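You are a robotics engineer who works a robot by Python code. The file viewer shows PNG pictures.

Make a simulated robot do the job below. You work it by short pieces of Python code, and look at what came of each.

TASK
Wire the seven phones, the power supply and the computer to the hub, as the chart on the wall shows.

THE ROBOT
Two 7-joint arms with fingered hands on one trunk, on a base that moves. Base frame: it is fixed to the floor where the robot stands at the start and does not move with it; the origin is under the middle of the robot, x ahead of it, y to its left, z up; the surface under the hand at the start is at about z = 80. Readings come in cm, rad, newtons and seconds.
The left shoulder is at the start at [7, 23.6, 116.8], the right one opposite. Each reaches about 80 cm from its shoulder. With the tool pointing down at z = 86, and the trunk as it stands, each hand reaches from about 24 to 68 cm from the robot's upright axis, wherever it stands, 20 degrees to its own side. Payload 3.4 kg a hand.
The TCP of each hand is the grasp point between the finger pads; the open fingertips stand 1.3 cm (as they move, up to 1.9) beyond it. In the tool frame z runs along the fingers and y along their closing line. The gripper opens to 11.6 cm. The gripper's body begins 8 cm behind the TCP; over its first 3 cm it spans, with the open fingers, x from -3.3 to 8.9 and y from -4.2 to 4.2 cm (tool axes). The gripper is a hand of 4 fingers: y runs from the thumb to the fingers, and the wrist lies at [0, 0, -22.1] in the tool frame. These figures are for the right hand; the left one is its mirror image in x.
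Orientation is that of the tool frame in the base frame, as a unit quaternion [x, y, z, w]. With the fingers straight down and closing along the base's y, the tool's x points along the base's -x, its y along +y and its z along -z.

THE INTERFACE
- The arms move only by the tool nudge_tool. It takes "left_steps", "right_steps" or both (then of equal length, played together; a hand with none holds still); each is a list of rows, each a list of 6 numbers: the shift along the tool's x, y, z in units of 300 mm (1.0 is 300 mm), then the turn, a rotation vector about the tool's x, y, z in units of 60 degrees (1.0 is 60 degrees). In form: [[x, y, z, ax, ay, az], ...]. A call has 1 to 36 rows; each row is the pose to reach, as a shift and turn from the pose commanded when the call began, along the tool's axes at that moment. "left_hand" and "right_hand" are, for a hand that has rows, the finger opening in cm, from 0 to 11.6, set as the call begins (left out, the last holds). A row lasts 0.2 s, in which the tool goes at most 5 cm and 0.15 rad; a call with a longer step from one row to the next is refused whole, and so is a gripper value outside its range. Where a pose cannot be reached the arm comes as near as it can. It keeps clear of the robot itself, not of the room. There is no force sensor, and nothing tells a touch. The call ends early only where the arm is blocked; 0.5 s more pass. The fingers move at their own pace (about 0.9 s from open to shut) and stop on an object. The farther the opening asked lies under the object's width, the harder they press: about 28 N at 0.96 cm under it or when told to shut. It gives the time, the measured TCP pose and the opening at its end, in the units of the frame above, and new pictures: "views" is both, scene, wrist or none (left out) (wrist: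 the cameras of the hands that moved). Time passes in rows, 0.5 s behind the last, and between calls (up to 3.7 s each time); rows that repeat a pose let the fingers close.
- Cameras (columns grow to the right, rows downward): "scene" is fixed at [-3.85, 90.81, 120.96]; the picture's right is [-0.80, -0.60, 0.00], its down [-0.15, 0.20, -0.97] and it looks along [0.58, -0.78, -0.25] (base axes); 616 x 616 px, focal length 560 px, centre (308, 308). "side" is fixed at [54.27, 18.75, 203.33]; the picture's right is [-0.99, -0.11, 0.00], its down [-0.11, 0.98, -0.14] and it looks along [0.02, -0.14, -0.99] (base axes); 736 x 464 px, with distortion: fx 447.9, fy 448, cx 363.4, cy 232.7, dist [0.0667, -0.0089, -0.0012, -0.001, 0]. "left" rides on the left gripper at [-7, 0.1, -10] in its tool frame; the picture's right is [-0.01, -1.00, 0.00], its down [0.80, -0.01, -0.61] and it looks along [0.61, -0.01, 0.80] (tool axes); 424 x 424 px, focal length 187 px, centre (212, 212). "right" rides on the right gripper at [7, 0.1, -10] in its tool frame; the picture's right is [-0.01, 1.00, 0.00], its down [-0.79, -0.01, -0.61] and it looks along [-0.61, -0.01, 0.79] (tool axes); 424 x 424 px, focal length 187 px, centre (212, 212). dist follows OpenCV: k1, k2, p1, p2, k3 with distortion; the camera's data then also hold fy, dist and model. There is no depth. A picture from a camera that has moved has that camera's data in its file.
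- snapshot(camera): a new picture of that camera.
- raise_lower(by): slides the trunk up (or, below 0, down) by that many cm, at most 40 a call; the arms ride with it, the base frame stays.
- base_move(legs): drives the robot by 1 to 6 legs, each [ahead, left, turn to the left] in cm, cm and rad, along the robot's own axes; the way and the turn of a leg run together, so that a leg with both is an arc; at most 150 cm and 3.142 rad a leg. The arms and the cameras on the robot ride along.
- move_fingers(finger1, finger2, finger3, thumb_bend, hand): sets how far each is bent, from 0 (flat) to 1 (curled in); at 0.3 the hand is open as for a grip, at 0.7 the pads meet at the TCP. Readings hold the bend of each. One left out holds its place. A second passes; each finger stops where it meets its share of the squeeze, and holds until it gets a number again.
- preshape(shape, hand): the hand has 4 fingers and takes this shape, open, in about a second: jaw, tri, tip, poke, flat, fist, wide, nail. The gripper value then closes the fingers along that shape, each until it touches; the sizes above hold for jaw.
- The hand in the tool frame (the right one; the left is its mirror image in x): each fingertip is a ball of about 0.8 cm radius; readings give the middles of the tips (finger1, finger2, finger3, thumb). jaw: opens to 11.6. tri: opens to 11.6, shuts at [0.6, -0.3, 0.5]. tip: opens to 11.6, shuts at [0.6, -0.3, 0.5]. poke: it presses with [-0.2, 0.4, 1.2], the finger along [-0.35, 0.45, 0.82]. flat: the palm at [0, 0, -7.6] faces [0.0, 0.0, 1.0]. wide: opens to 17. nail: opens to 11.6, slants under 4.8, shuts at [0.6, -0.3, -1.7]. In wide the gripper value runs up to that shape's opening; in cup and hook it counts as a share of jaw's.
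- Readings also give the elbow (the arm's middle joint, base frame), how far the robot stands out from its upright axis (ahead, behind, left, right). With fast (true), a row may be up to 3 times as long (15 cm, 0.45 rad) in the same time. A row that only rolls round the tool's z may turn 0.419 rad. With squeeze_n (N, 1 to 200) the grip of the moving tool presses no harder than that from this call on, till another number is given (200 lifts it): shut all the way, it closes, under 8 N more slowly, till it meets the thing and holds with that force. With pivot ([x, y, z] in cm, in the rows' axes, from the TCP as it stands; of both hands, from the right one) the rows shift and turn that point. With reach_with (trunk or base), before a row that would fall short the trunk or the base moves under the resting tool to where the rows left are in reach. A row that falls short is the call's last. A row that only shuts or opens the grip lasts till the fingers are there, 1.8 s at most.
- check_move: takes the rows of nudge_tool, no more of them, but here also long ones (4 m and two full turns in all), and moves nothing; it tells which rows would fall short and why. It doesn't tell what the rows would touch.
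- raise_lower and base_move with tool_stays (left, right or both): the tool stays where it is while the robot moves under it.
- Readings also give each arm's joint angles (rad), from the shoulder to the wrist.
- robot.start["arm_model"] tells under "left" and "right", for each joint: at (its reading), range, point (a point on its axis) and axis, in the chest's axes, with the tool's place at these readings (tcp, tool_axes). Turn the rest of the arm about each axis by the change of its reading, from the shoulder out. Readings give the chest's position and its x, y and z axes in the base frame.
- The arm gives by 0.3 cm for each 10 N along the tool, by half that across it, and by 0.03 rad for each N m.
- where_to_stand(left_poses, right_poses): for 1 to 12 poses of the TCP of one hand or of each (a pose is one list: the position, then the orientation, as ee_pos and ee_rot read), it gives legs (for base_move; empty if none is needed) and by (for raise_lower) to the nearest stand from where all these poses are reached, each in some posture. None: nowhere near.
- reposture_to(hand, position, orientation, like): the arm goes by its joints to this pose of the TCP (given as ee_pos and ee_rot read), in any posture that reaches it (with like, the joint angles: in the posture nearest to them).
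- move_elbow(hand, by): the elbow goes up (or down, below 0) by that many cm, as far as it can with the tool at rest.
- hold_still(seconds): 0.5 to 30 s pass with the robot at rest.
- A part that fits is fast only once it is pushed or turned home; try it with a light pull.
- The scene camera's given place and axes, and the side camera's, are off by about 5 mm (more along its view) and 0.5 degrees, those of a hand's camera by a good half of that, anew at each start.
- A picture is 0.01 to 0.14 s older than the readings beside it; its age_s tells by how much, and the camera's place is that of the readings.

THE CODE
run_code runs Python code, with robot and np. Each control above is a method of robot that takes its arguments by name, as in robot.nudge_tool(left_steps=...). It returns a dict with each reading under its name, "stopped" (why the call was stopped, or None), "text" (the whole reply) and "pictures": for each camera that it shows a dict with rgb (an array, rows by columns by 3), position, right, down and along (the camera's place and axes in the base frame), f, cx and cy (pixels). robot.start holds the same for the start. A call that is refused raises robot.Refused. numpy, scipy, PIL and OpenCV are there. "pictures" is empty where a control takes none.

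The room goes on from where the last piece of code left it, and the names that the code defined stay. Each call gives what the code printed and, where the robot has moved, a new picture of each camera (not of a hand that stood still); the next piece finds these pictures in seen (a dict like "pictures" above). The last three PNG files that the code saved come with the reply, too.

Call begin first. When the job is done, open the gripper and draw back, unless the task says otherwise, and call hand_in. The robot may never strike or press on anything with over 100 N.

Request:
begin()

```text
The code runs in /workdir/runs/start0.
t: 0.0
left_ee_pos: [33.05, 24.44, 119.49]
left_ee_rot: [-0.001, 1.0, 0.0, -0.002]
left_gripper_width: 11.61
left_shape: jaw
left_bend: [0.3, 0.3, 0.3, 0.3]
left_fingertips: [[-1.88, 6.57, 0.49], [1.9, 6.62, 0.46], [1.86, -6.64, 0.51], [-1.9, -6.56, 0.55]]
left_joint angles: [0.021, 2.32, 0.578, 2.009, -0.648, 1.66, -0.862]
left_elbow: [9.02, 42.8, 136.73]
right_ee_pos: [27.79, -6.61, 120.83]
right_ee_rot: [0.0, 1.0, 0.0, -0.001]
right_gripper_width: 11.58
right_shape: jaw
right_bend: [0.3, 0.3, 0.3, 0.3]
right_fingertips: [[1.94, 6.57, 0.45], [-1.84, 6.59, 0.52], [-1.95, -6.6, 0.49], [1.87, -6.56, 0.53]]
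right_joint angles: [1.988, 0.457, -1.063, 1.948, 2.236, -2.009, 0.175]
right_elbow: [30.01, -33.36, 128.59]
trunk travel left (down, up): [-67.5, 26.5]
robot x, y, heading: [-0.04, -0.03, 0.003]
stands out: [42.7, 26.3, 50.4, 40.2]
chest position: [0.29, 0.12, 116.86]
chest axes: [[1.0, 0.0, -0.0019], [0.0, 1.0, -0.0006], [0.0019, 0.0006, 1.0]]
at 0 s; pictures: scene, right, left, side
```

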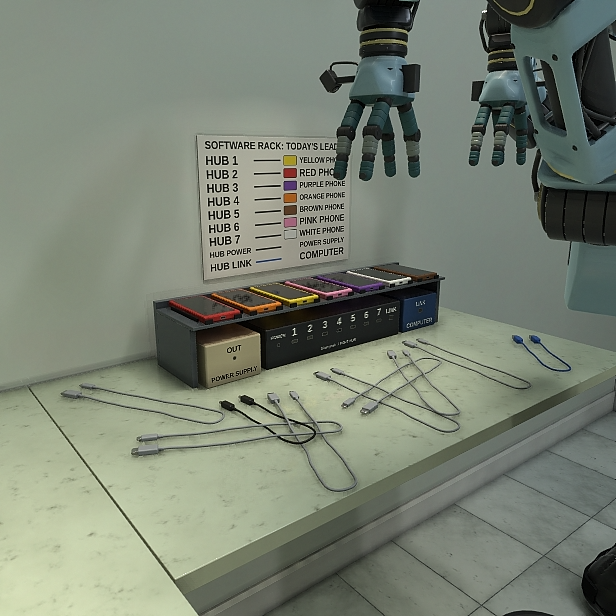

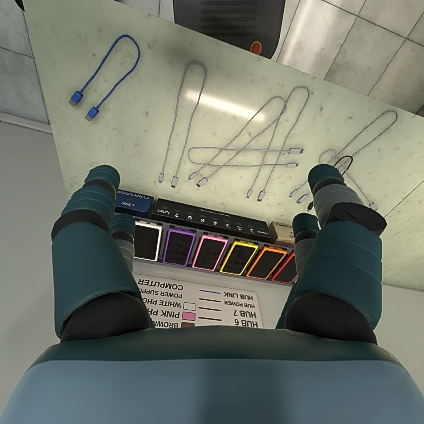

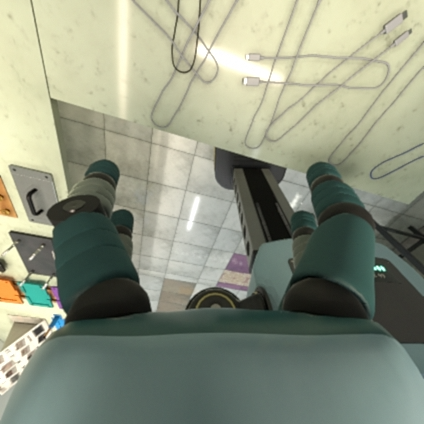

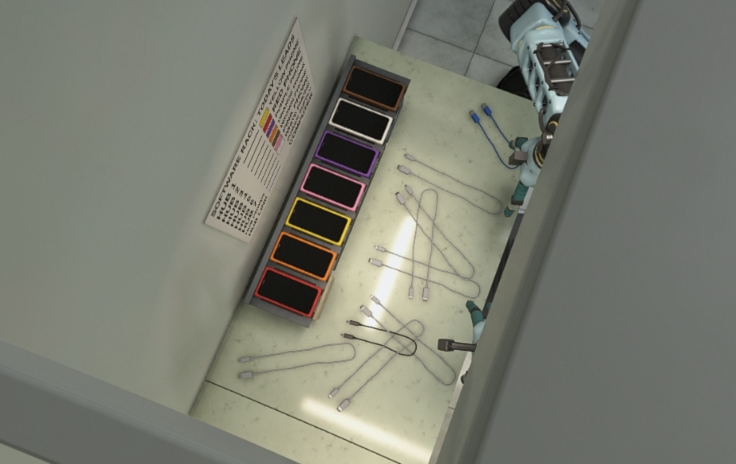

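```python
import cv2, os
from PIL import Image
print(os.getcwd())
print(robot.start.keys())
P=robot.start['pictures']
for k,v in P.items():
    print(k,{a:(b if a!='rgb' else b.shape) for a,b in v.items()})
def crop(p,x0,y0,x1,y1,s,name):
    im=p['rgb'] if isinstance(p,dict) else p
    c=im[y0:y1,x0:x1]
    c=cv2.resize(c,None,fx=s,fy=s,interpolation=cv2.INTER_CUBIC)
    Image.fromarray(c).save(name)
crop(P['scene'],140,120,460,400,4,'a.png')
crop(P['scene'],40,320,600,520,2.5,'b.png')
crop(P['side'],200,40,540,440,3,'c.png')
print(robot.start['arm_model'])
```

```text
/workdir/runs/start0
dict_keys(['stopped', 'text', 't', 'left_ee_pos', 'left_ee_rot', 'left_gripper_width', 'left_shape', 'left_bend', 'left_fingertips', 'left_joint angles', 'left_elbow', 'right_ee_pos', 'right_ee_rot', 'right_gripper_width', 'right_shape', 'right_bend', 'right_fingertips', 'right_joint angles', 'right_elbow', 'trunk travel left (down, up)', 'robot x, y, heading', 'stands out', 'chest position', 'chest axes', 'pictures', 'arm_model'])
scene {'position': array([ -3.85,  90.81, 120.96]), 'right': array([-0.8027, -0.5964,  0.    ]), 'down': array([-0.15  ,  0.202 , -0.9678]), 'along': array([ 0.5772, -0.7769, -0.2516]), 'f': 559.7, 'cx': 308.0, 'cy': 308.0, 'age_s': 0.135, 'rgb': (616, 616, 3)}
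right {'position': array([ 20.82,  -6.63, 130.74]), 'right': array([ 0.0085,  1.    , -0.0029]), 'down': array([ 0.795 , -0.0051,  0.6066]), 'along': array([ 0.6066, -0.0074, -0.795 ]), 'f': 186.9, 'cx': 212.0, 'cy': 212.0, 'age_s': 0.128, 'rgb': (424, 424, 3)}
left {'position': array([ 40.14,  24.47, 129.42]), 'right': array([ 9.8e-03, -1.0e+00,  7.0e-04]), 'down': array([-0.7946, -0.0073,  0.6071]), 'along': array([-0.607 , -0.0065, -0.7947]), 'f': 186.9, 'cx': 212.0, 'cy': 212.0, 'age_s': 0.133, 'rgb': (424, 424, 3)}
side {'position': array([ 54.27,  18.75, 203.33]), 'right': array([-0.9938, -0.111 ,  0.    ]), 'down': array([-0.1099,  0.9836, -0.1431]), 'along': array([ 0.0159, -0.1422, -0.9897]), 'f': 447.9, 'cx': 363.4, 'cy': 232.7, 'fy': 448.0, 'dist': array([ 0.0667, -0.0089, -0.0012, -0.001 ,  0.    ]), 'model': 'radial', 'age_s': 0.138, 'rgb': (464, 736, 3)}
{'left': {'at': [0.02164, 2.32042, 0.5784, 2.00852, -0.64822, 1.66016, -0.86272], 'range': [[-1.15192, 2.96706], [-0.40143, 2.56563], [-2.56563, 2.56563], [0.03491, 2.51327], [-2.86234, 2.86234], [-2.00713, 2.00713], [-3.00197, 3.00197]], 'point': [[6.78, 16.85, 0.03], [6.78, 23.54, 0.04], [6.65, 29.54, 5.63], [8.72, 42.48, 19.88], [17.03, 37.63, 23.04], [32.64, 24.27, 24.92], [32.66, 24.27, 19.42]], 'axis': [[0.0, -1.0, -0.0006], [0.9997, 0.0, 0.0234], [0.016, -0.7316, -0.6816], [0.5609, 0.5708, -0.5996], [-0.7564, 0.6477, -0.091], [0.6503, 0.7597, 0.0022], [-0.0027, -0.0006, 1.0]], 'slides': [False, False, False, False, False, False, False], 'tcp': [32.7, 24.28, 2.78], 'tool_axes': [[-1.0, 0.0, -0.0027], [0.0, 1.0, 0.0006], [0.0027, 0.0006, -1.0]]}, 'right': {'at': [1.98793, 0.4571, -1.06273, 1.94866, 2.23594, -2.0094, 0.17471], 'range': [[-1.15192, 2.96706], [-0.40143, 2.56563], [-2.56563, 2.56563], [0.03491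, 2.51327], [-2.86234, 2.86234], [-2.00713, 2.00713], [-3.00197, 3.00197]], 'point': [[6.78, -16.99, 0.01], [6.78, -23.68, 0.01], [13.51, -27.3, 3.0], [29.65, -33.51, 11.71], [30.45, -25.2, 17.44], [27.17, -6.81, 26.21], [27.19, -6.8, 20.71]], 'axis': [[0.0, -1.0, -0.0006], [0.4068, 0.0005, -0.9135], [0.8197, -0.4416, 0.3647], [-0.5515, -0.437, 0.7105], [-0.1589, 0.8912, 0.4248], [0.9847, 0.1742, 0.0029], [0.0028, 0.0007, -1.0]], 'slides': [False, False, False, False, False, False, False], 'tcp': [27.23, -6.79, 4.07], 'tool_axes': [[-1.0, -0.0004, -0.0028], [-0.0004, 1.0, 0.0007], [0.0028, 0.0007, -1.0]]}}
at 0 s; pictures: a.png, b.png, c.png
```

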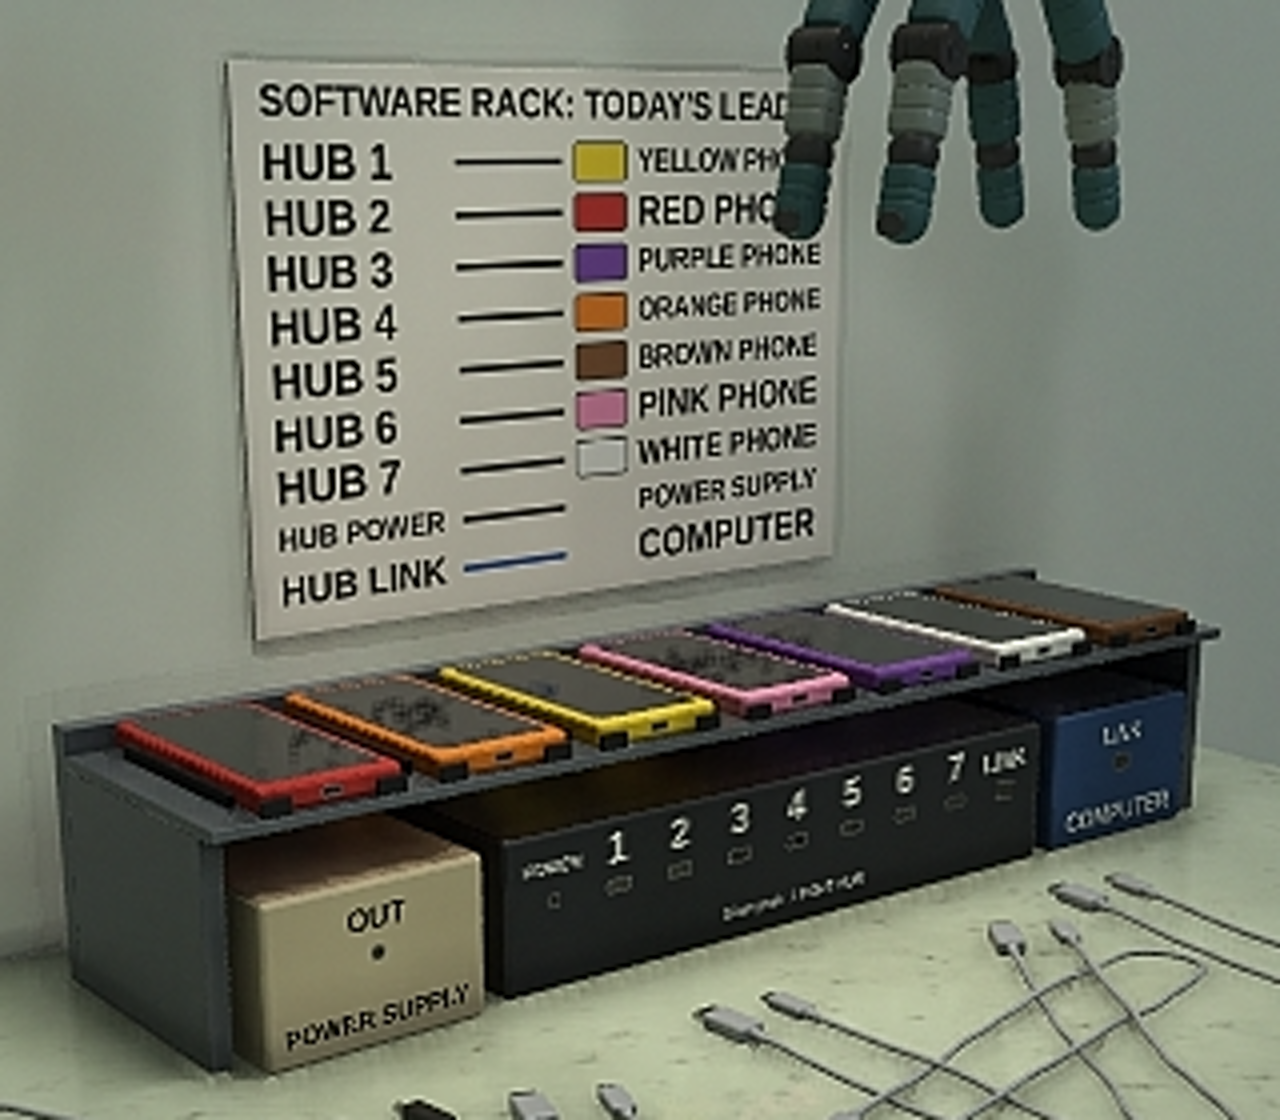

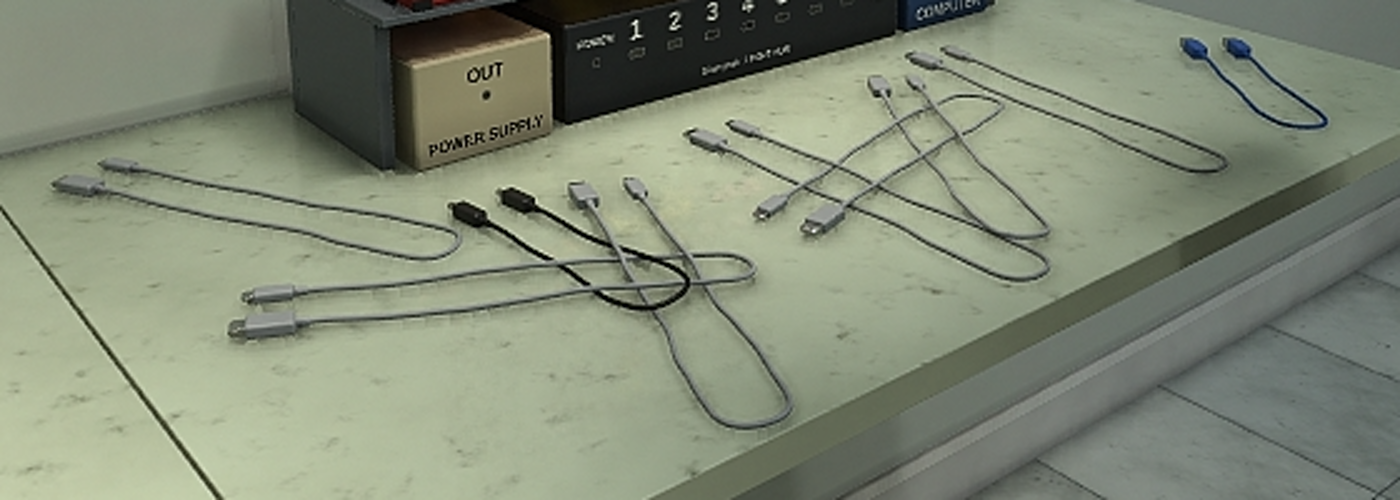

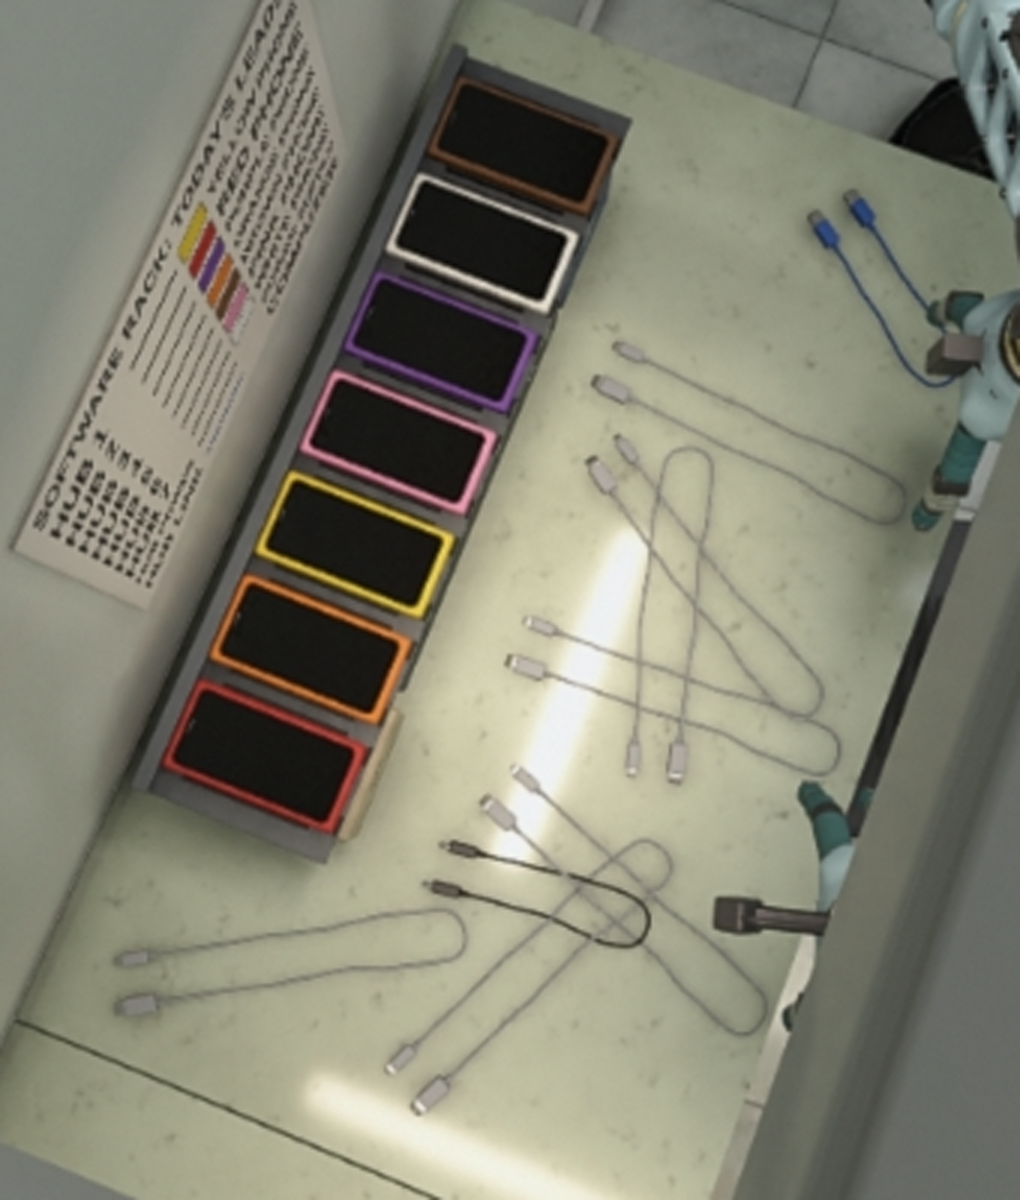

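```python
from scipy.spatial.transform import Rotation as Rot
np.set_printoptions(precision=3,suppress=True,linewidth=160)
def camK(p):
    return np.array([[p['f'],0,p['cx']],[0,p.get('fy',p['f']),p['cy']],[0,0,1.]])
def camR(p):
    return np.array([p['right'],p['down'],p['along']],float)
def ray(p,u,v):
    if 'dist' in p:
        x,y=cv2.undistortPoints(np.array([[[u,v]]],float),camK(p),np.array(p['dist'],float))[0,0]
    else:
        x,y=(u-p['cx'])/p['f'],(v-p['cy'])/p['f']
    d=camR(p).T@np.array([x,y,1.]); return np.array(p['position'],float),d/np.linalg.norm(d)
def proj(p,X):
    X=np.atleast_2d(np.array(X,float)); c=(X-np.array(p['position']))@camR(p).T
    x=c[:,0]/c[:,2]; y=c[:,1]/c[:,2]
    if 'dist' in p:
        k1,k2,p1,p2,k3=p['dist']; r2=x*x+y*y; f=1+k1*r2+k2*r2*r2+k3*r2**3
        x,y=x*f+2*p1*x*y+p2*(r2+2*x*x), y*f+p1*(r2+2*y*y)+2*p2*x*y
    return np.stack([x*p['f']+p['cx'],y*p.get('fy',p['f'])+p['cy']],1)
def onz(p,u,v,z):
    o,d=ray(p,u,v); return o+d*(z-o[2])/d[2]
def tri(obs):
    A=np.zeros((3,3));b=np.zeros(3);rs=[ray(*o) for o in obs]
    for o,d in rs:
        M=np.eye(3)-np.outer(d,d);A+=M;b+=M@o
    X=np.linalg.solve(A,b)
    return X,[round(float(np.linalg.norm(np.cross(X-o,d))),3) for o,d in rs]
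S=P['scene'];D=P['side']
def sa(x,y): return (S,140+x/4,120+y/4)
def sb(x,y): return (S,40+x/2.5,320+y/2.5)
def sc(x,y): return (D,200+x/3,40+y/3)
print('red fl',tri([sa(255,790),sc(335,828)]))
print('red fr',tri([sa(403,765),sc(368,745)]))
print('brown fr',tri([sa(1190,612),sc(618,135)]))
print('brown fl',tri([sa(1105,628),sc(587,212)]))
print('shelf fl',tri([sa(212,835),sc(325,860)]))
print('shelf fr',tri([sa(1220,630),sc(630,120)]))
for n,a,b in [('blue1',(1192,47),(824,230)),('blue2',(1237,46),(860,210)),('blk1',(470,213),(443,888)),('blk2',(517,200),(462,849)),('A1',(78,186),(140,1004)),('A2',(270,323),(432,1094))]:
    print(n,tri([sb(*a),sc(*b)]))
```

```text
red fl (array([66.68 , 25.075, 94.521]), [0.908, 0.908])
red fr (array([64.739, 18.095, 94.516]), [0.648, 0.648])
brown fr (array([ 49.994, -35.287,  95.195]), [0.62, 0.62])
brown fl (array([ 52.015, -28.217,  95.121]), [0.762, 0.762])
shelf fl (array([67.142, 27.576, 92.985]), [0.673, 0.673])
shelf fr (array([ 48.987, -37.455,  93.841]), [0.551, 0.551])
blue1 (array([ 29.55 , -34.312,  82.691]), [0.742, 0.742])
blue2 (array([ 26.344, -36.586,  82.8  ]), [0.658, 0.658])
blk1 (array([57.633, 29.511, 81.953]), [0.483, 0.483])
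blk2 (array([56.445, 26.057, 81.977]), [0.594, 0.594])
A1 (array([82.631, 42.273, 81.774]), [0.725, 0.725])
A2 (array([56.489, 46.682, 81.788]), [0.443, 0.443])
at 0 s; pictures: none, as the robot has not moved
```

```python
for uv in [(176,580),(616,365),(30,386),(455,312)]:
    print(uv,onz(S,*uv,81))
Rr=P['right']
for uv in [(8,0),(62,150),(420,125),(170,22)]:
    print(uv,onz(Rr,*uv,81))
crop(P['right'],0,0,424,330,3,'a.png')
print('blue1',tri([sb(1192,47),(Rr,93,113)]),tri([sc(824,230),(Rr,93,113)]))
print(robot.start['text'])
```

```text
(176, 580) [34.543 61.026 81.   ]
(616, 365) [  9.867 -32.955  81.   ]
(30, 386) [94.893 44.021 81.   ]
(455, 312) [ 52.617 -53.268  81.   ]
(8, 0) [ 10.588 -43.37   81.   ]
(62, 150) [ 37.638 -47.08   81.   ]
(420, 125) [32.143 44.365 81.   ]
(170, 22) [ 13.646 -14.63   81.   ]
blue1 (array([ 29.403, -34.21 ,  82.455]), [0.809, 0.809]) (array([ 28.703, -34.951,  81.773]), [0.127, 0.127])
t: 0.0
left_ee_pos: [33.05, 24.44, 119.49]
left_ee_rot: [-0.001, 1.0, 0.0, -0.002]
left_gripper_width: 11.61
left_shape: jaw
left_bend: [0.3, 0.3, 0.3, 0.3]
left_fingertips: [[-1.88, 6.57, 0.49], [1.9, 6.62, 0.46], [1.86, -6.64, 0.51], [-1.9, -6.56, 0.55]]
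left_joint angles: [0.021, 2.32, 0.578, 2.009, -0.648, 1.66, -0.862]
left_elbow: [9.02, 42.8, 136.73]
right_ee_pos: [27.79, -6.61, 120.83]
right_ee_rot: [0.0, 1.0, 0.0, -0.001]
right_gripper_width: 11.58
right_shape: jaw
right_bend: [0.3, 0.3, 0.3, 0.3]
right_fingertips: [[1.94, 6.57, 0.45], [-1.84, 6.59, 0.52], [-1.95, -6.6, 0.49], [1.87, -6.56, 0.53]]
right_joint angles: [1.988, 0.457, -1.063, 1.948, 2.236, -2.009, 0.175]
right_elbow: [30.01, -33.36, 128.59]
trunk travel left (down, up): [-67.5, 26.5]
robot x, y, heading: [-0.04, -0.03, 0.003]
stands out: [42.7, 26.3, 50.4, 40.2]
chest position: [0.29, 0.12, 116.86]
chest axes: [[1.0, 0.0, -0.0019], [0.0, 1.0, -0.0006], [0.0019, 0.0006, 1.0]]
at 0 s; pictures: a.png
```

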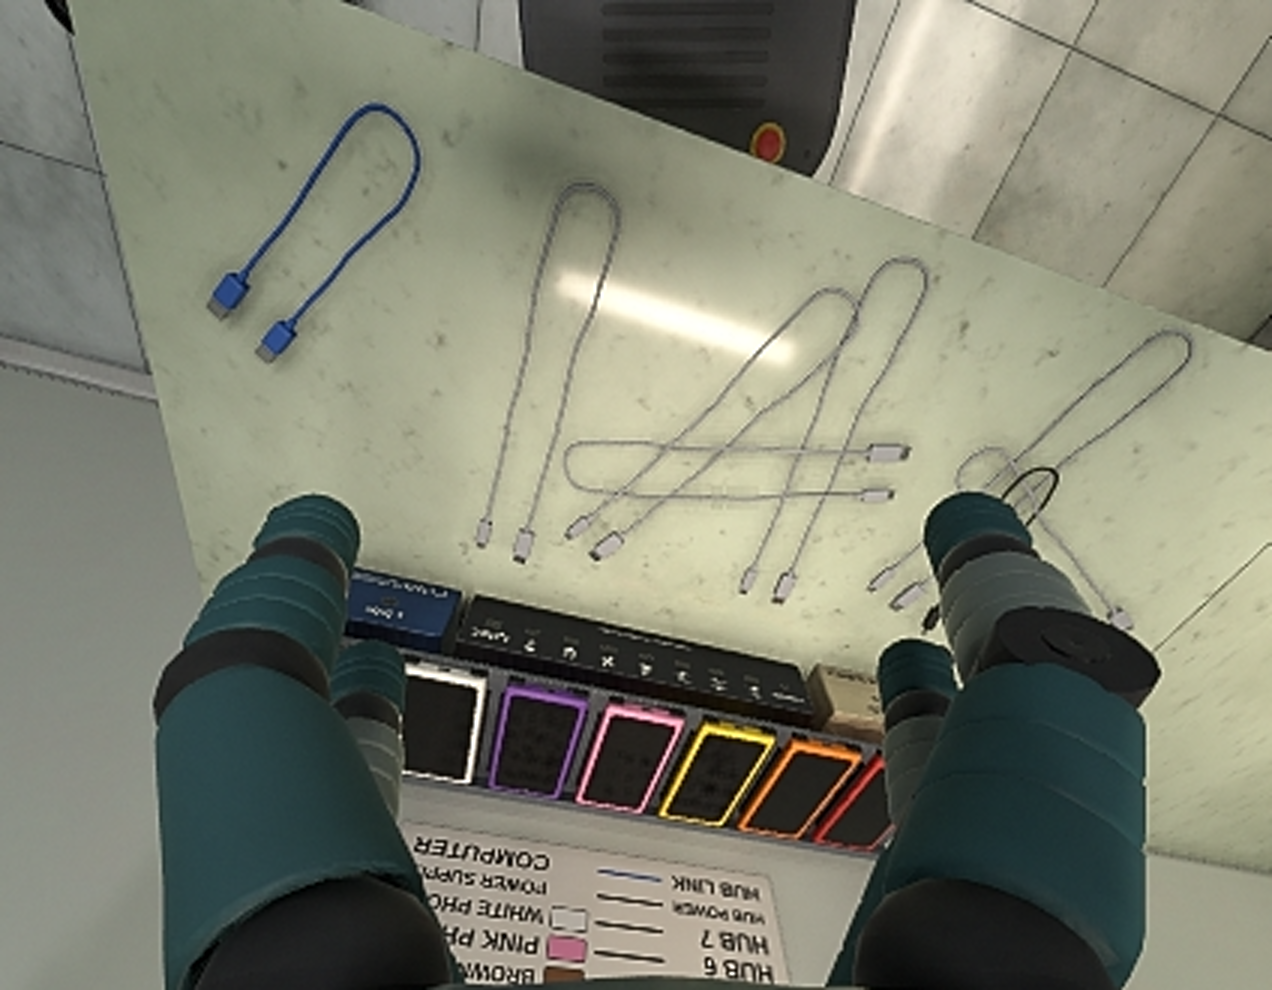

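```python
st=robot.start
print(st['right_ee_pos'],st['right_ee_rot'])
ims=[]
for sh in ['tri','tip','nail']:
    r=robot.preshape(shape=sh,hand='right')
    print(sh,r['right_gripper_width'],r['right_fingertips'],r['right_bend'])
    for w in [3.0,1.5]:
        r=robot.nudge_tool(right_steps=[[0]*6]*3,right_hand=w,views='both')
        print('  ',w,r['right_gripper_width'],r['right_fingertips'],r['right_bend'],r['t'])
    ims.append(np.hstack([r['pictures']['right']['rgb'],cv2.resize(r['pictures']['scene']['rgb'][40:200,420:580],(424,424),interpolation=cv2.INTER_CUBIC)]))
Image.fromarray(np.vstack(ims)).save('a.png')
print(r['text'])
```

```text
[27.79, -6.61, 120.83] [0.0, 1.0, 0.0, -0.001]
tri 11.58 [[1.94, 6.57, 0.45], [-1.84, 6.59, 0.52], [-1.95, -6.6, 0.49], [1.87, -6.56, 0.53]] [0.3, 0.3, 0.3, 0.3]
   3.0 2.86 [[1.89, 2.28, 0.52], [-1.89, 2.29, 0.41], [-1.96, -2.26, 0.47], [1.96, -2.25, 0.53]] [0.6, 0.6, 0.6, 0.6] 3.5
   1.5 1.44 [[1.86, 1.51, 0.5], [-1.88, 1.58, 0.52], [-1.89, -1.46, 0.52], [1.88, -1.57, 0.43]] [0.65, 0.65, 0.65, 0.65] 4.7
tip 11.63 [[1.93, 6.35, 0.56], [-1.84, 6.31, 0.58], [-1.84, -6.41, 0.55], [1.94, -6.47, 0.47]] [0.31, 0.31, 0.31, 0.28]
   3.0 3.0 [[1.88, 2.28, 0.4], [-1.92, 2.27, 0.36], [-1.95, -2.32, 0.45], [1.9, -2.3, 0.57]] [0.6, 0.6, 0.6, 0.6] 7.8
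   1.5 1.45 [[1.91, 1.21, 0.37], [-1.85, 1.2, 0.29], [-1.87, -1.21, 0.27], [1.91, -1.26, 0.42]] [0.68, 0.68, 0.68, 0.65] 8.9
nail 11.45 [[1.88, 6.39, 0.52], [-1.95, 6.4, 0.59], [-1.86, -6.43, 0.48], [1.82, -6.48, 0.48]] [0.31, 0.31, 0.31, 0.3]
   3.0 2.95 [[1.86, 2.3, -1.73], [-1.94, 2.29, -1.67], [-1.91, -2.29, -1.62], [1.95, -2.35, -1.68]] [0.64, 0.64, 0.64, 0.48] 12.1
   1.5 1.43 [[1.95, 1.47, -1.69], [-1.87, 1.52, -1.68], [-1.88, -1.51, -1.68], [1.91, -1.52, -1.65]] [0.71, 0.71, 0.71, 0.48] 13.7
t: 13.7
left_ee_pos: [33.06, 24.4, 119.47]
left_ee_rot: [-0.001, 1.0, -0.001, -0.002]
left_gripper_width: 11.61
left_shape: jaw
left_bend: [0.3, 0.3, 0.3, 0.3]
left_fingertips: [[-1.88, 6.57, 0.49], [1.9, 6.62, 0.46], [1.86, -6.64, 0.51], [-1.9, -6.56, 0.55]]
left_joint angles: [0.021, 2.321, 0.579, 2.009, -0.648, 1.66, -0.862]
left_elbow: [9.07, 42.63, 136.84]
right_ee_pos: [27.58, -6.75, 120.8]
right_ee_rot: [0.0, 1.0, -0.001, -0.001]
right_gripper_width: 1.43
right_shape: nail
right_bend: [0.71, 0.71, 0.71, 0.48]
right_fingertips: [[1.95, 1.47, -1.69], [-1.87, 1.52, -1.68], [-1.88, -1.51, -1.68], [1.91, -1.52, -1.65]]
right_joint angles: [1.988, 0.459, -1.061, 1.95, 2.239, -2.011, 0.176]
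right_elbow: [29.94, -33.41, 128.49]
right joints allow a turn about the tool's z of: [3.316, -3.142]
trunk travel left (down, up): [-67.5, 26.5]
robot x, y, heading: [-0.04, -0.03, 0.003]
stands out: [42.7, 26.3, 50.4, 40.3]
chest position: [0.29, 0.12, 116.86]
chest axes: [[1.0, 0.0, -0.0019], [0.0, 1.0, -0.0006], [0.0019, 0.0006, 1.0]]
at 14 s; pictures: scene, right, side, a.png
```

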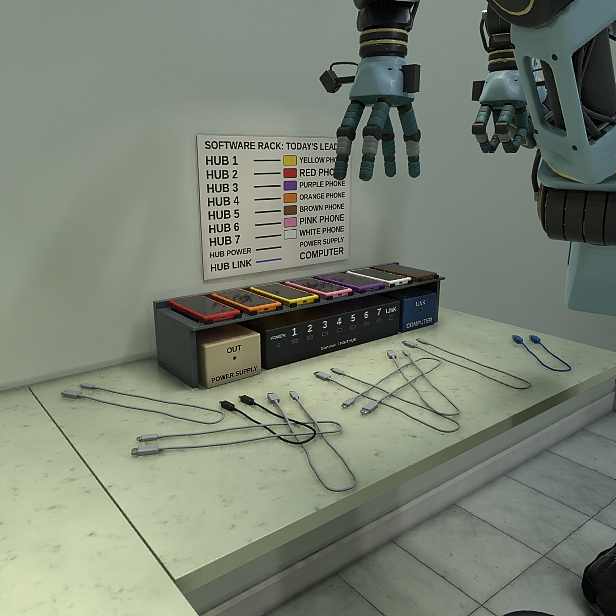

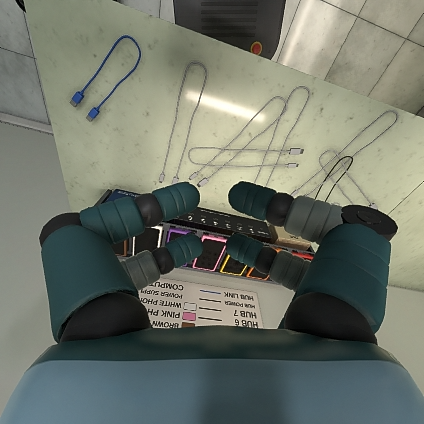

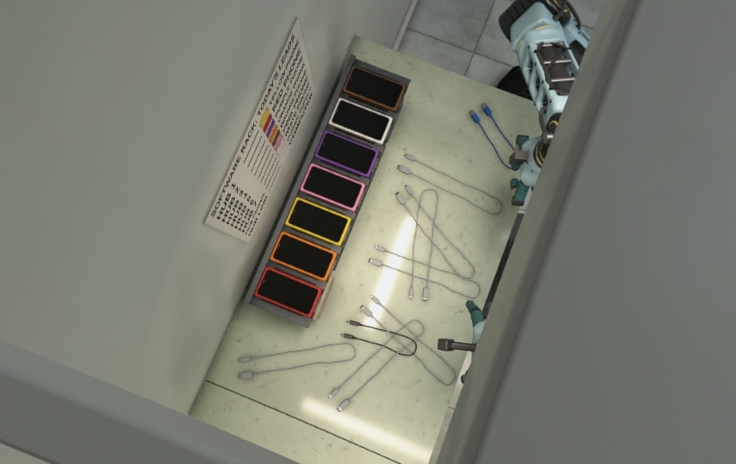

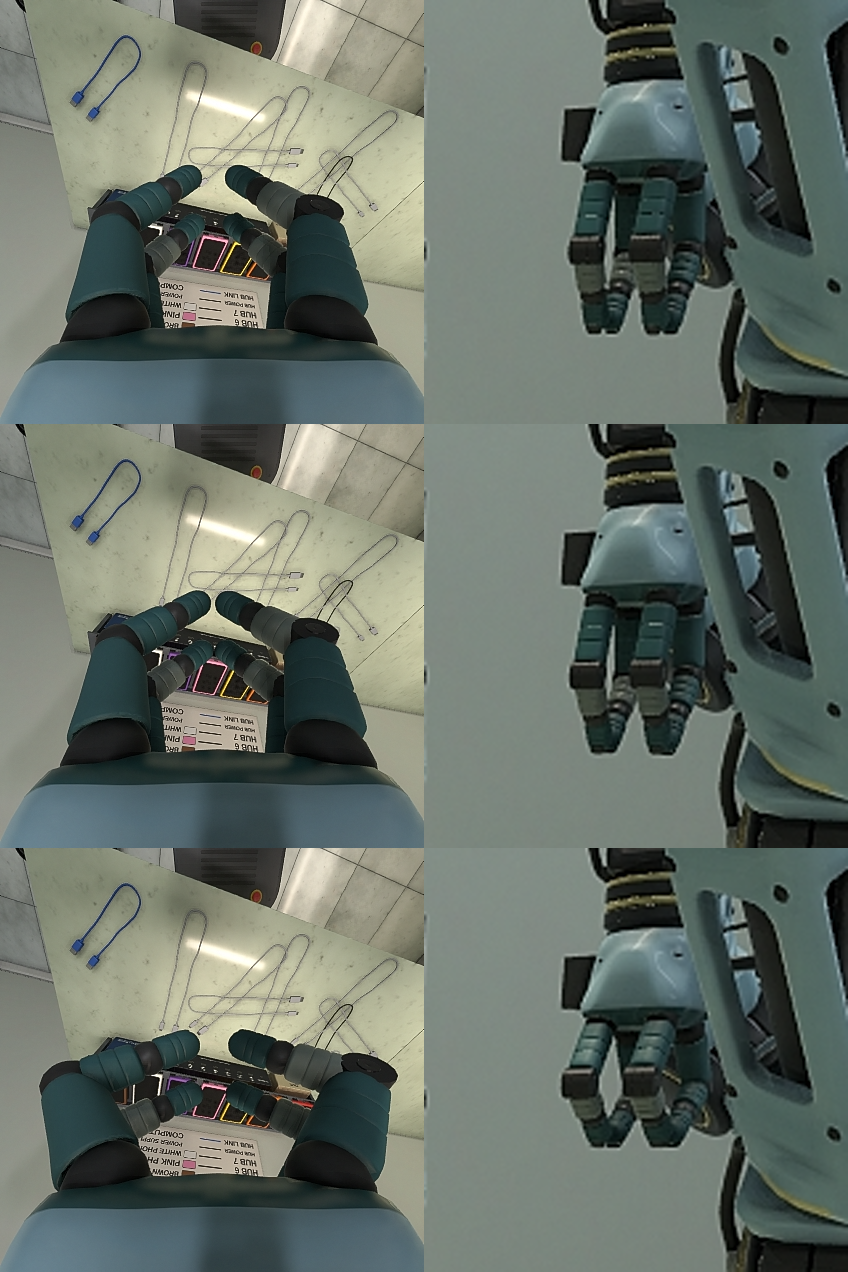

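```python
PSI=np.radians(-15.6)
def Rz(a): return Rot.from_euler('z',a).as_matrix()
def Ry(a): return Rot.from_euler('y',a).as_matrix()
def Rx(a): return Rot.from_euler('x',a).as_matrix()
RK=Rz(PSI)
def W(u,v,z): return RK@np.array([u,v,z],float)
def U(X): return np.asarray(X,float)@RK
R0={'right':np.diag([-1.,1,-1]),'left':np.diag([1.,-1,-1])}
def ori(h,yaw=0,tilt=0,roll=0):
    # yaw (deg) relative to rack normal, tilt>0: fingers point forward
    return RK@Rz(np.radians(yaw))@Rx(np.radians(roll))@Ry(-np.radians(tilt))@R0[h]
last=r
def pose(h,r=None):
    r=r or last
    return np.array(r[h+'_ee_pos'],float),Rot.from_quat(r[h+'_ee_rot']).as_matrix()
def mkrows(p0,Rc,wps,step=3.0,astep=0.12):
    rows=[];pa,Ra=p0,Rc
    for pb,Rb in wps:
        rv=Rot.from_matrix(Ra.T@Rb).as_rotvec()
        n=max(1,int(np.ceil(max(np.linalg.norm(pb-pa)/step,np.linalg.norm(rv)/astep))))
        for i in range(1,n+1):
            p=pa+(pb-pa)*i/n; R=Ra@Rot.from_rotvec(rv*i/n).as_matrix()
            rows.append(list(Rc.T@(p-p0)/30)+list(Rot.from_matrix(Rc.T@R).as_rotvec()/(np.pi/3)))
        pa,Ra=pb,Rb
    return [[float(x) for x in q] for q in rows]
def nudge(h,rows,w=None,views=None,**kw):
    global last
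    a={h+'_steps':rows}
    if w is not None:a[h+'_hand']=float(w)
    if views:a['views']=views
    last=robot.nudge_tool(**a,**kw)
    if last['stopped']:print('STOPPED:',last['stopped'])
    return last
def chk(h,wps):
    p0,Rc=pose(h)
    rows=mkrows(p0,Rc,wps,step=1e3,astep=3)
    return robot.check_move(**{h+'_steps':rows})['text']
last=robot.preshape(shape='jaw',hand='right')
print(U(pose('right')[0]),U(pose('left')[0]))
print(chk('right',[(W(40,5,102),ori('right',0,20))]))
```

```text
[ 28.379   0.915 120.8  ] [ 25.281  32.392 119.47 ]
every row is in reach
right fingertips at the last pose, as now bent (base frame): [[40.1, 0.7, 101.0], [43.5, -0.2, 102.3], [40.1, -12.6, 102.2], [36.6, -11.7, 100.9]]
at 15 s; pictures: scene, right, side
```

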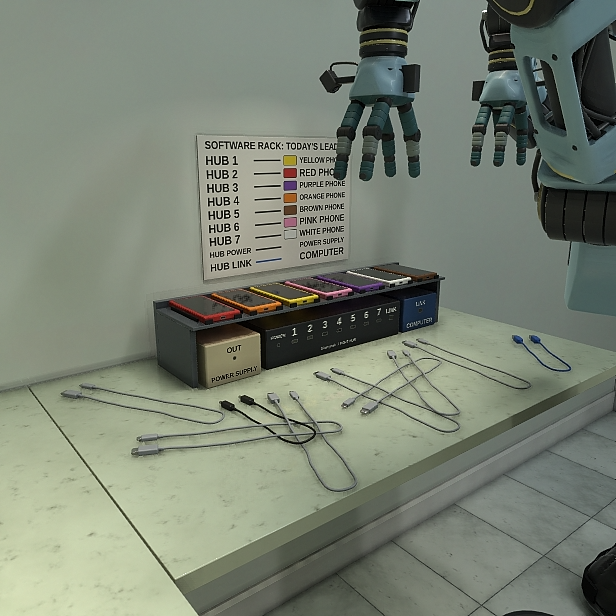

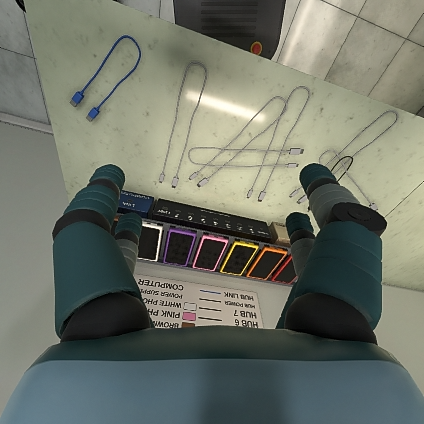

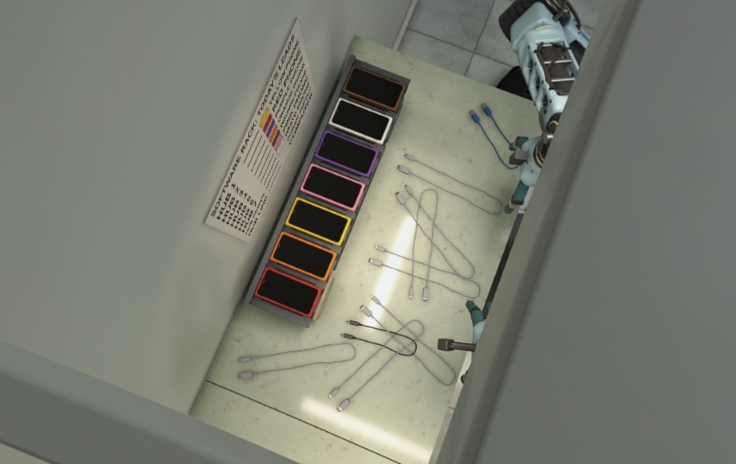

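```python
def go(h,wps,w=None,views=None,step=3.0,astep=0.12,hold=0,**kw):
    if isinstance(wps,tuple): wps=[wps]
    p0,Rc=pose(h)
    rows=mkrows(p0,Rc,wps,step,astep)
    rows+= [rows[-1]]*hold
    assert len(rows)<=36,len(rows)
    r=nudge(h,rows,w,views,**kw)
    p,R=pose(h)
    e=U(p-wps[-1][0]); ea=np.degrees(U(Rot.from_matrix(R@wps[-1][1].T).as_rotvec()))
    print(h,'at',U(p),'err',e,'deg',ea,'w',r[h+'_gripper_width'])
    return r
LOG=[]
def snap(c):
    p=robot.snapshot(camera=c)['pictures'][c]; LOG.append((c,p)); return p
def show(p,name='a.png',box=None,s=3,flip=True):
    im=p['rgb']
    if box: im=im[box[1]:box[3],box[0]:box[2]]
    im=cv2.resize(im,None,fx=s,fy=s,interpolation=cv2.INTER_CUBIC)
    if flip: im=im[::-1,::-1]
    Image.fromarray(np.ascontiguousarray(im)).save(name)
r=go('right',(W(42,5,100),ori('right',0,20)))
print(r['text'])
p1=snap('right');show(p1)
print({a:b for a,b in p1.items() if a!='rgb'})
```

```text
right at [ 41.844   4.935 100.21 ] err [-0.156 -0.065  0.21 ] deg [0.141 0.03  0.22 ] w 11.56
t: 17.0
left_ee_pos: [33.05, 24.4, 119.47]
left_ee_rot: [-0.001, 1.0, -0.001, -0.002]
left_gripper_width: 11.61
left_shape: jaw
left_bend: [0.3, 0.3, 0.3, 0.3]
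left_fingertips: [[-1.88, 6.57, 0.49], [1.9, 6.62, 0.46], [1.86, -6.64, 0.51], [-1.9, -6.56, 0.55]]
left_joint angles: [0.021, 2.32, 0.578, 2.011, -0.648, 1.658, -0.862]
left_elbow: [8.96, 42.29, 136.62]
right_ee_pos: [41.63, -6.5, 100.21]
right_ee_rot: [0.132, 0.976, -0.022, 0.172]
right_gripper_width: 11.56
right_shape: jaw
right_bend: [0.3, 0.3, 0.3, 0.3]
right_fingertips: [[1.93, 6.58, 0.49], [-1.88, 6.66, 0.49], [-1.91, -6.7, 0.35], [1.9, -6.57, 0.56]]
right_joint angles: [1.854, 0.525, -1.695, 2.119, 1.452, -1.557, 0.286]
right_elbow: [31.26, -34.96, 123.84]
right joints allow a turn about the tool's z of: [2.793, -3.142]
trunk travel left (down, up): [-67.5, 26.5]
robot x, y, heading: [-0.04, -0.03, 0.003]
stands out: [46.5, 26.3, 50.4, 40.8]
chest position: [0.31, 0.11, 116.91]
chest axes: [[1.0, 0.0, -0.002], [0.0, 1.0, -0.0006], [0.002, 0.0006, 1.0]]
{'position': array([ 32.02,  -3.87, 106.98]), 'right': array([0.275, 0.962, 0.004]), 'down': array([ 0.518, -0.151,  0.842]), 'along': array([ 0.81 , -0.229, -0.539]), 'f': 186.9, 'cx': 212.0, 'cy': 212.0, 'age_s': 0.11}
at 17 s; pictures: scene, right, side, a.png
```

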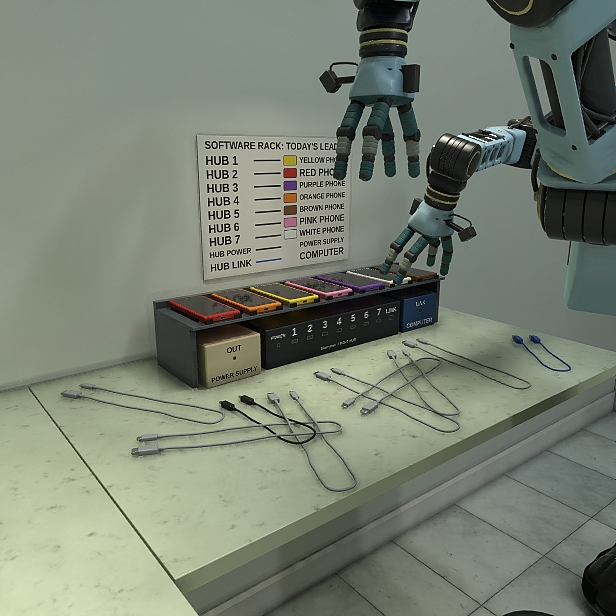

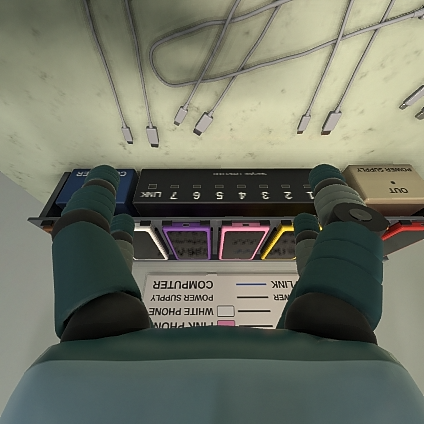

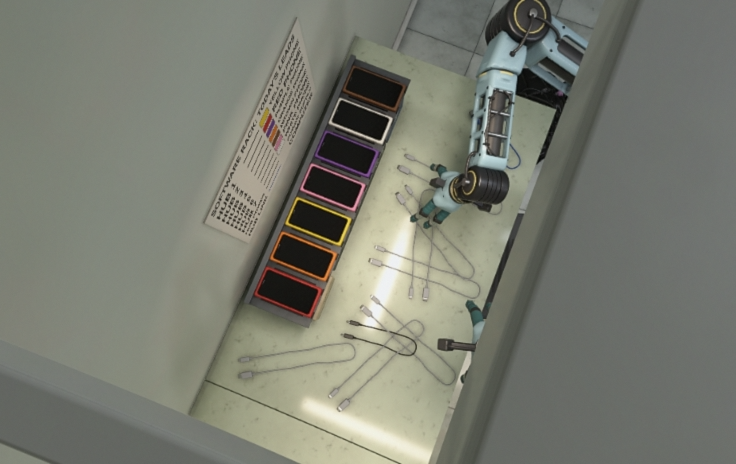

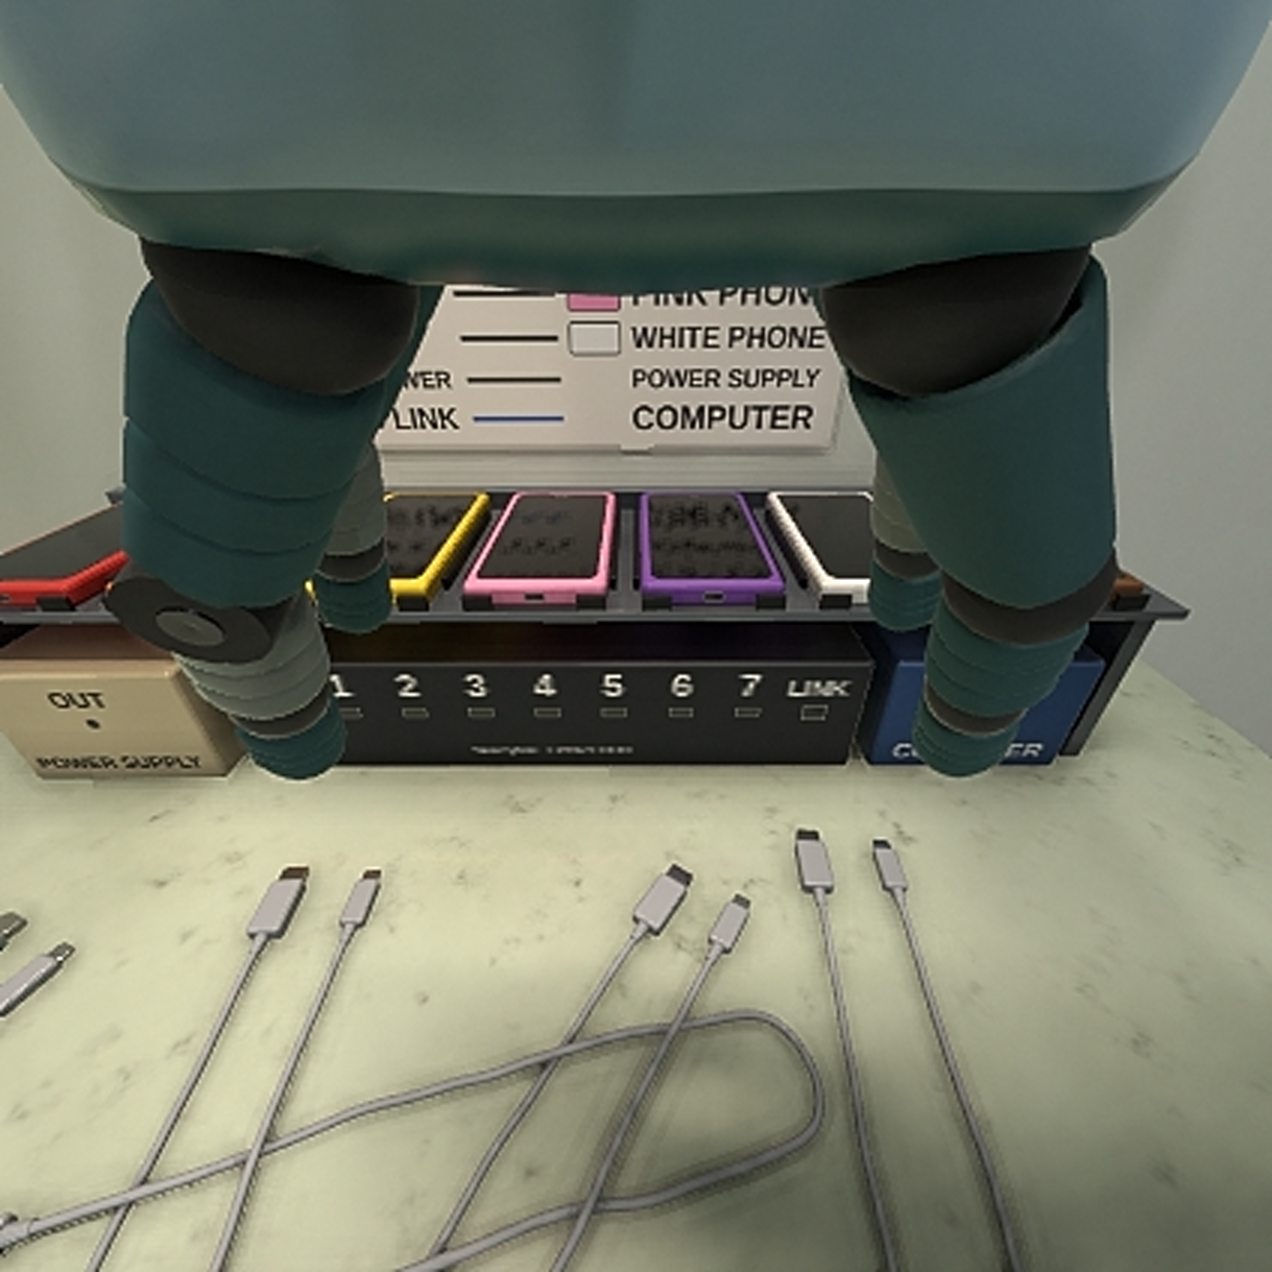

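```python
r=go('right',(W(51,3,88),ori('right',0,25)),hold=2)
p2=snap('right');show(p2)
```

```text
right at [50.972  2.998 87.84 ] err [-0.028 -0.002 -0.16 ] deg [-0.109 -0.085 -0.319] w 11.56
at 19 s; pictures: scene, right, side, a.png
```

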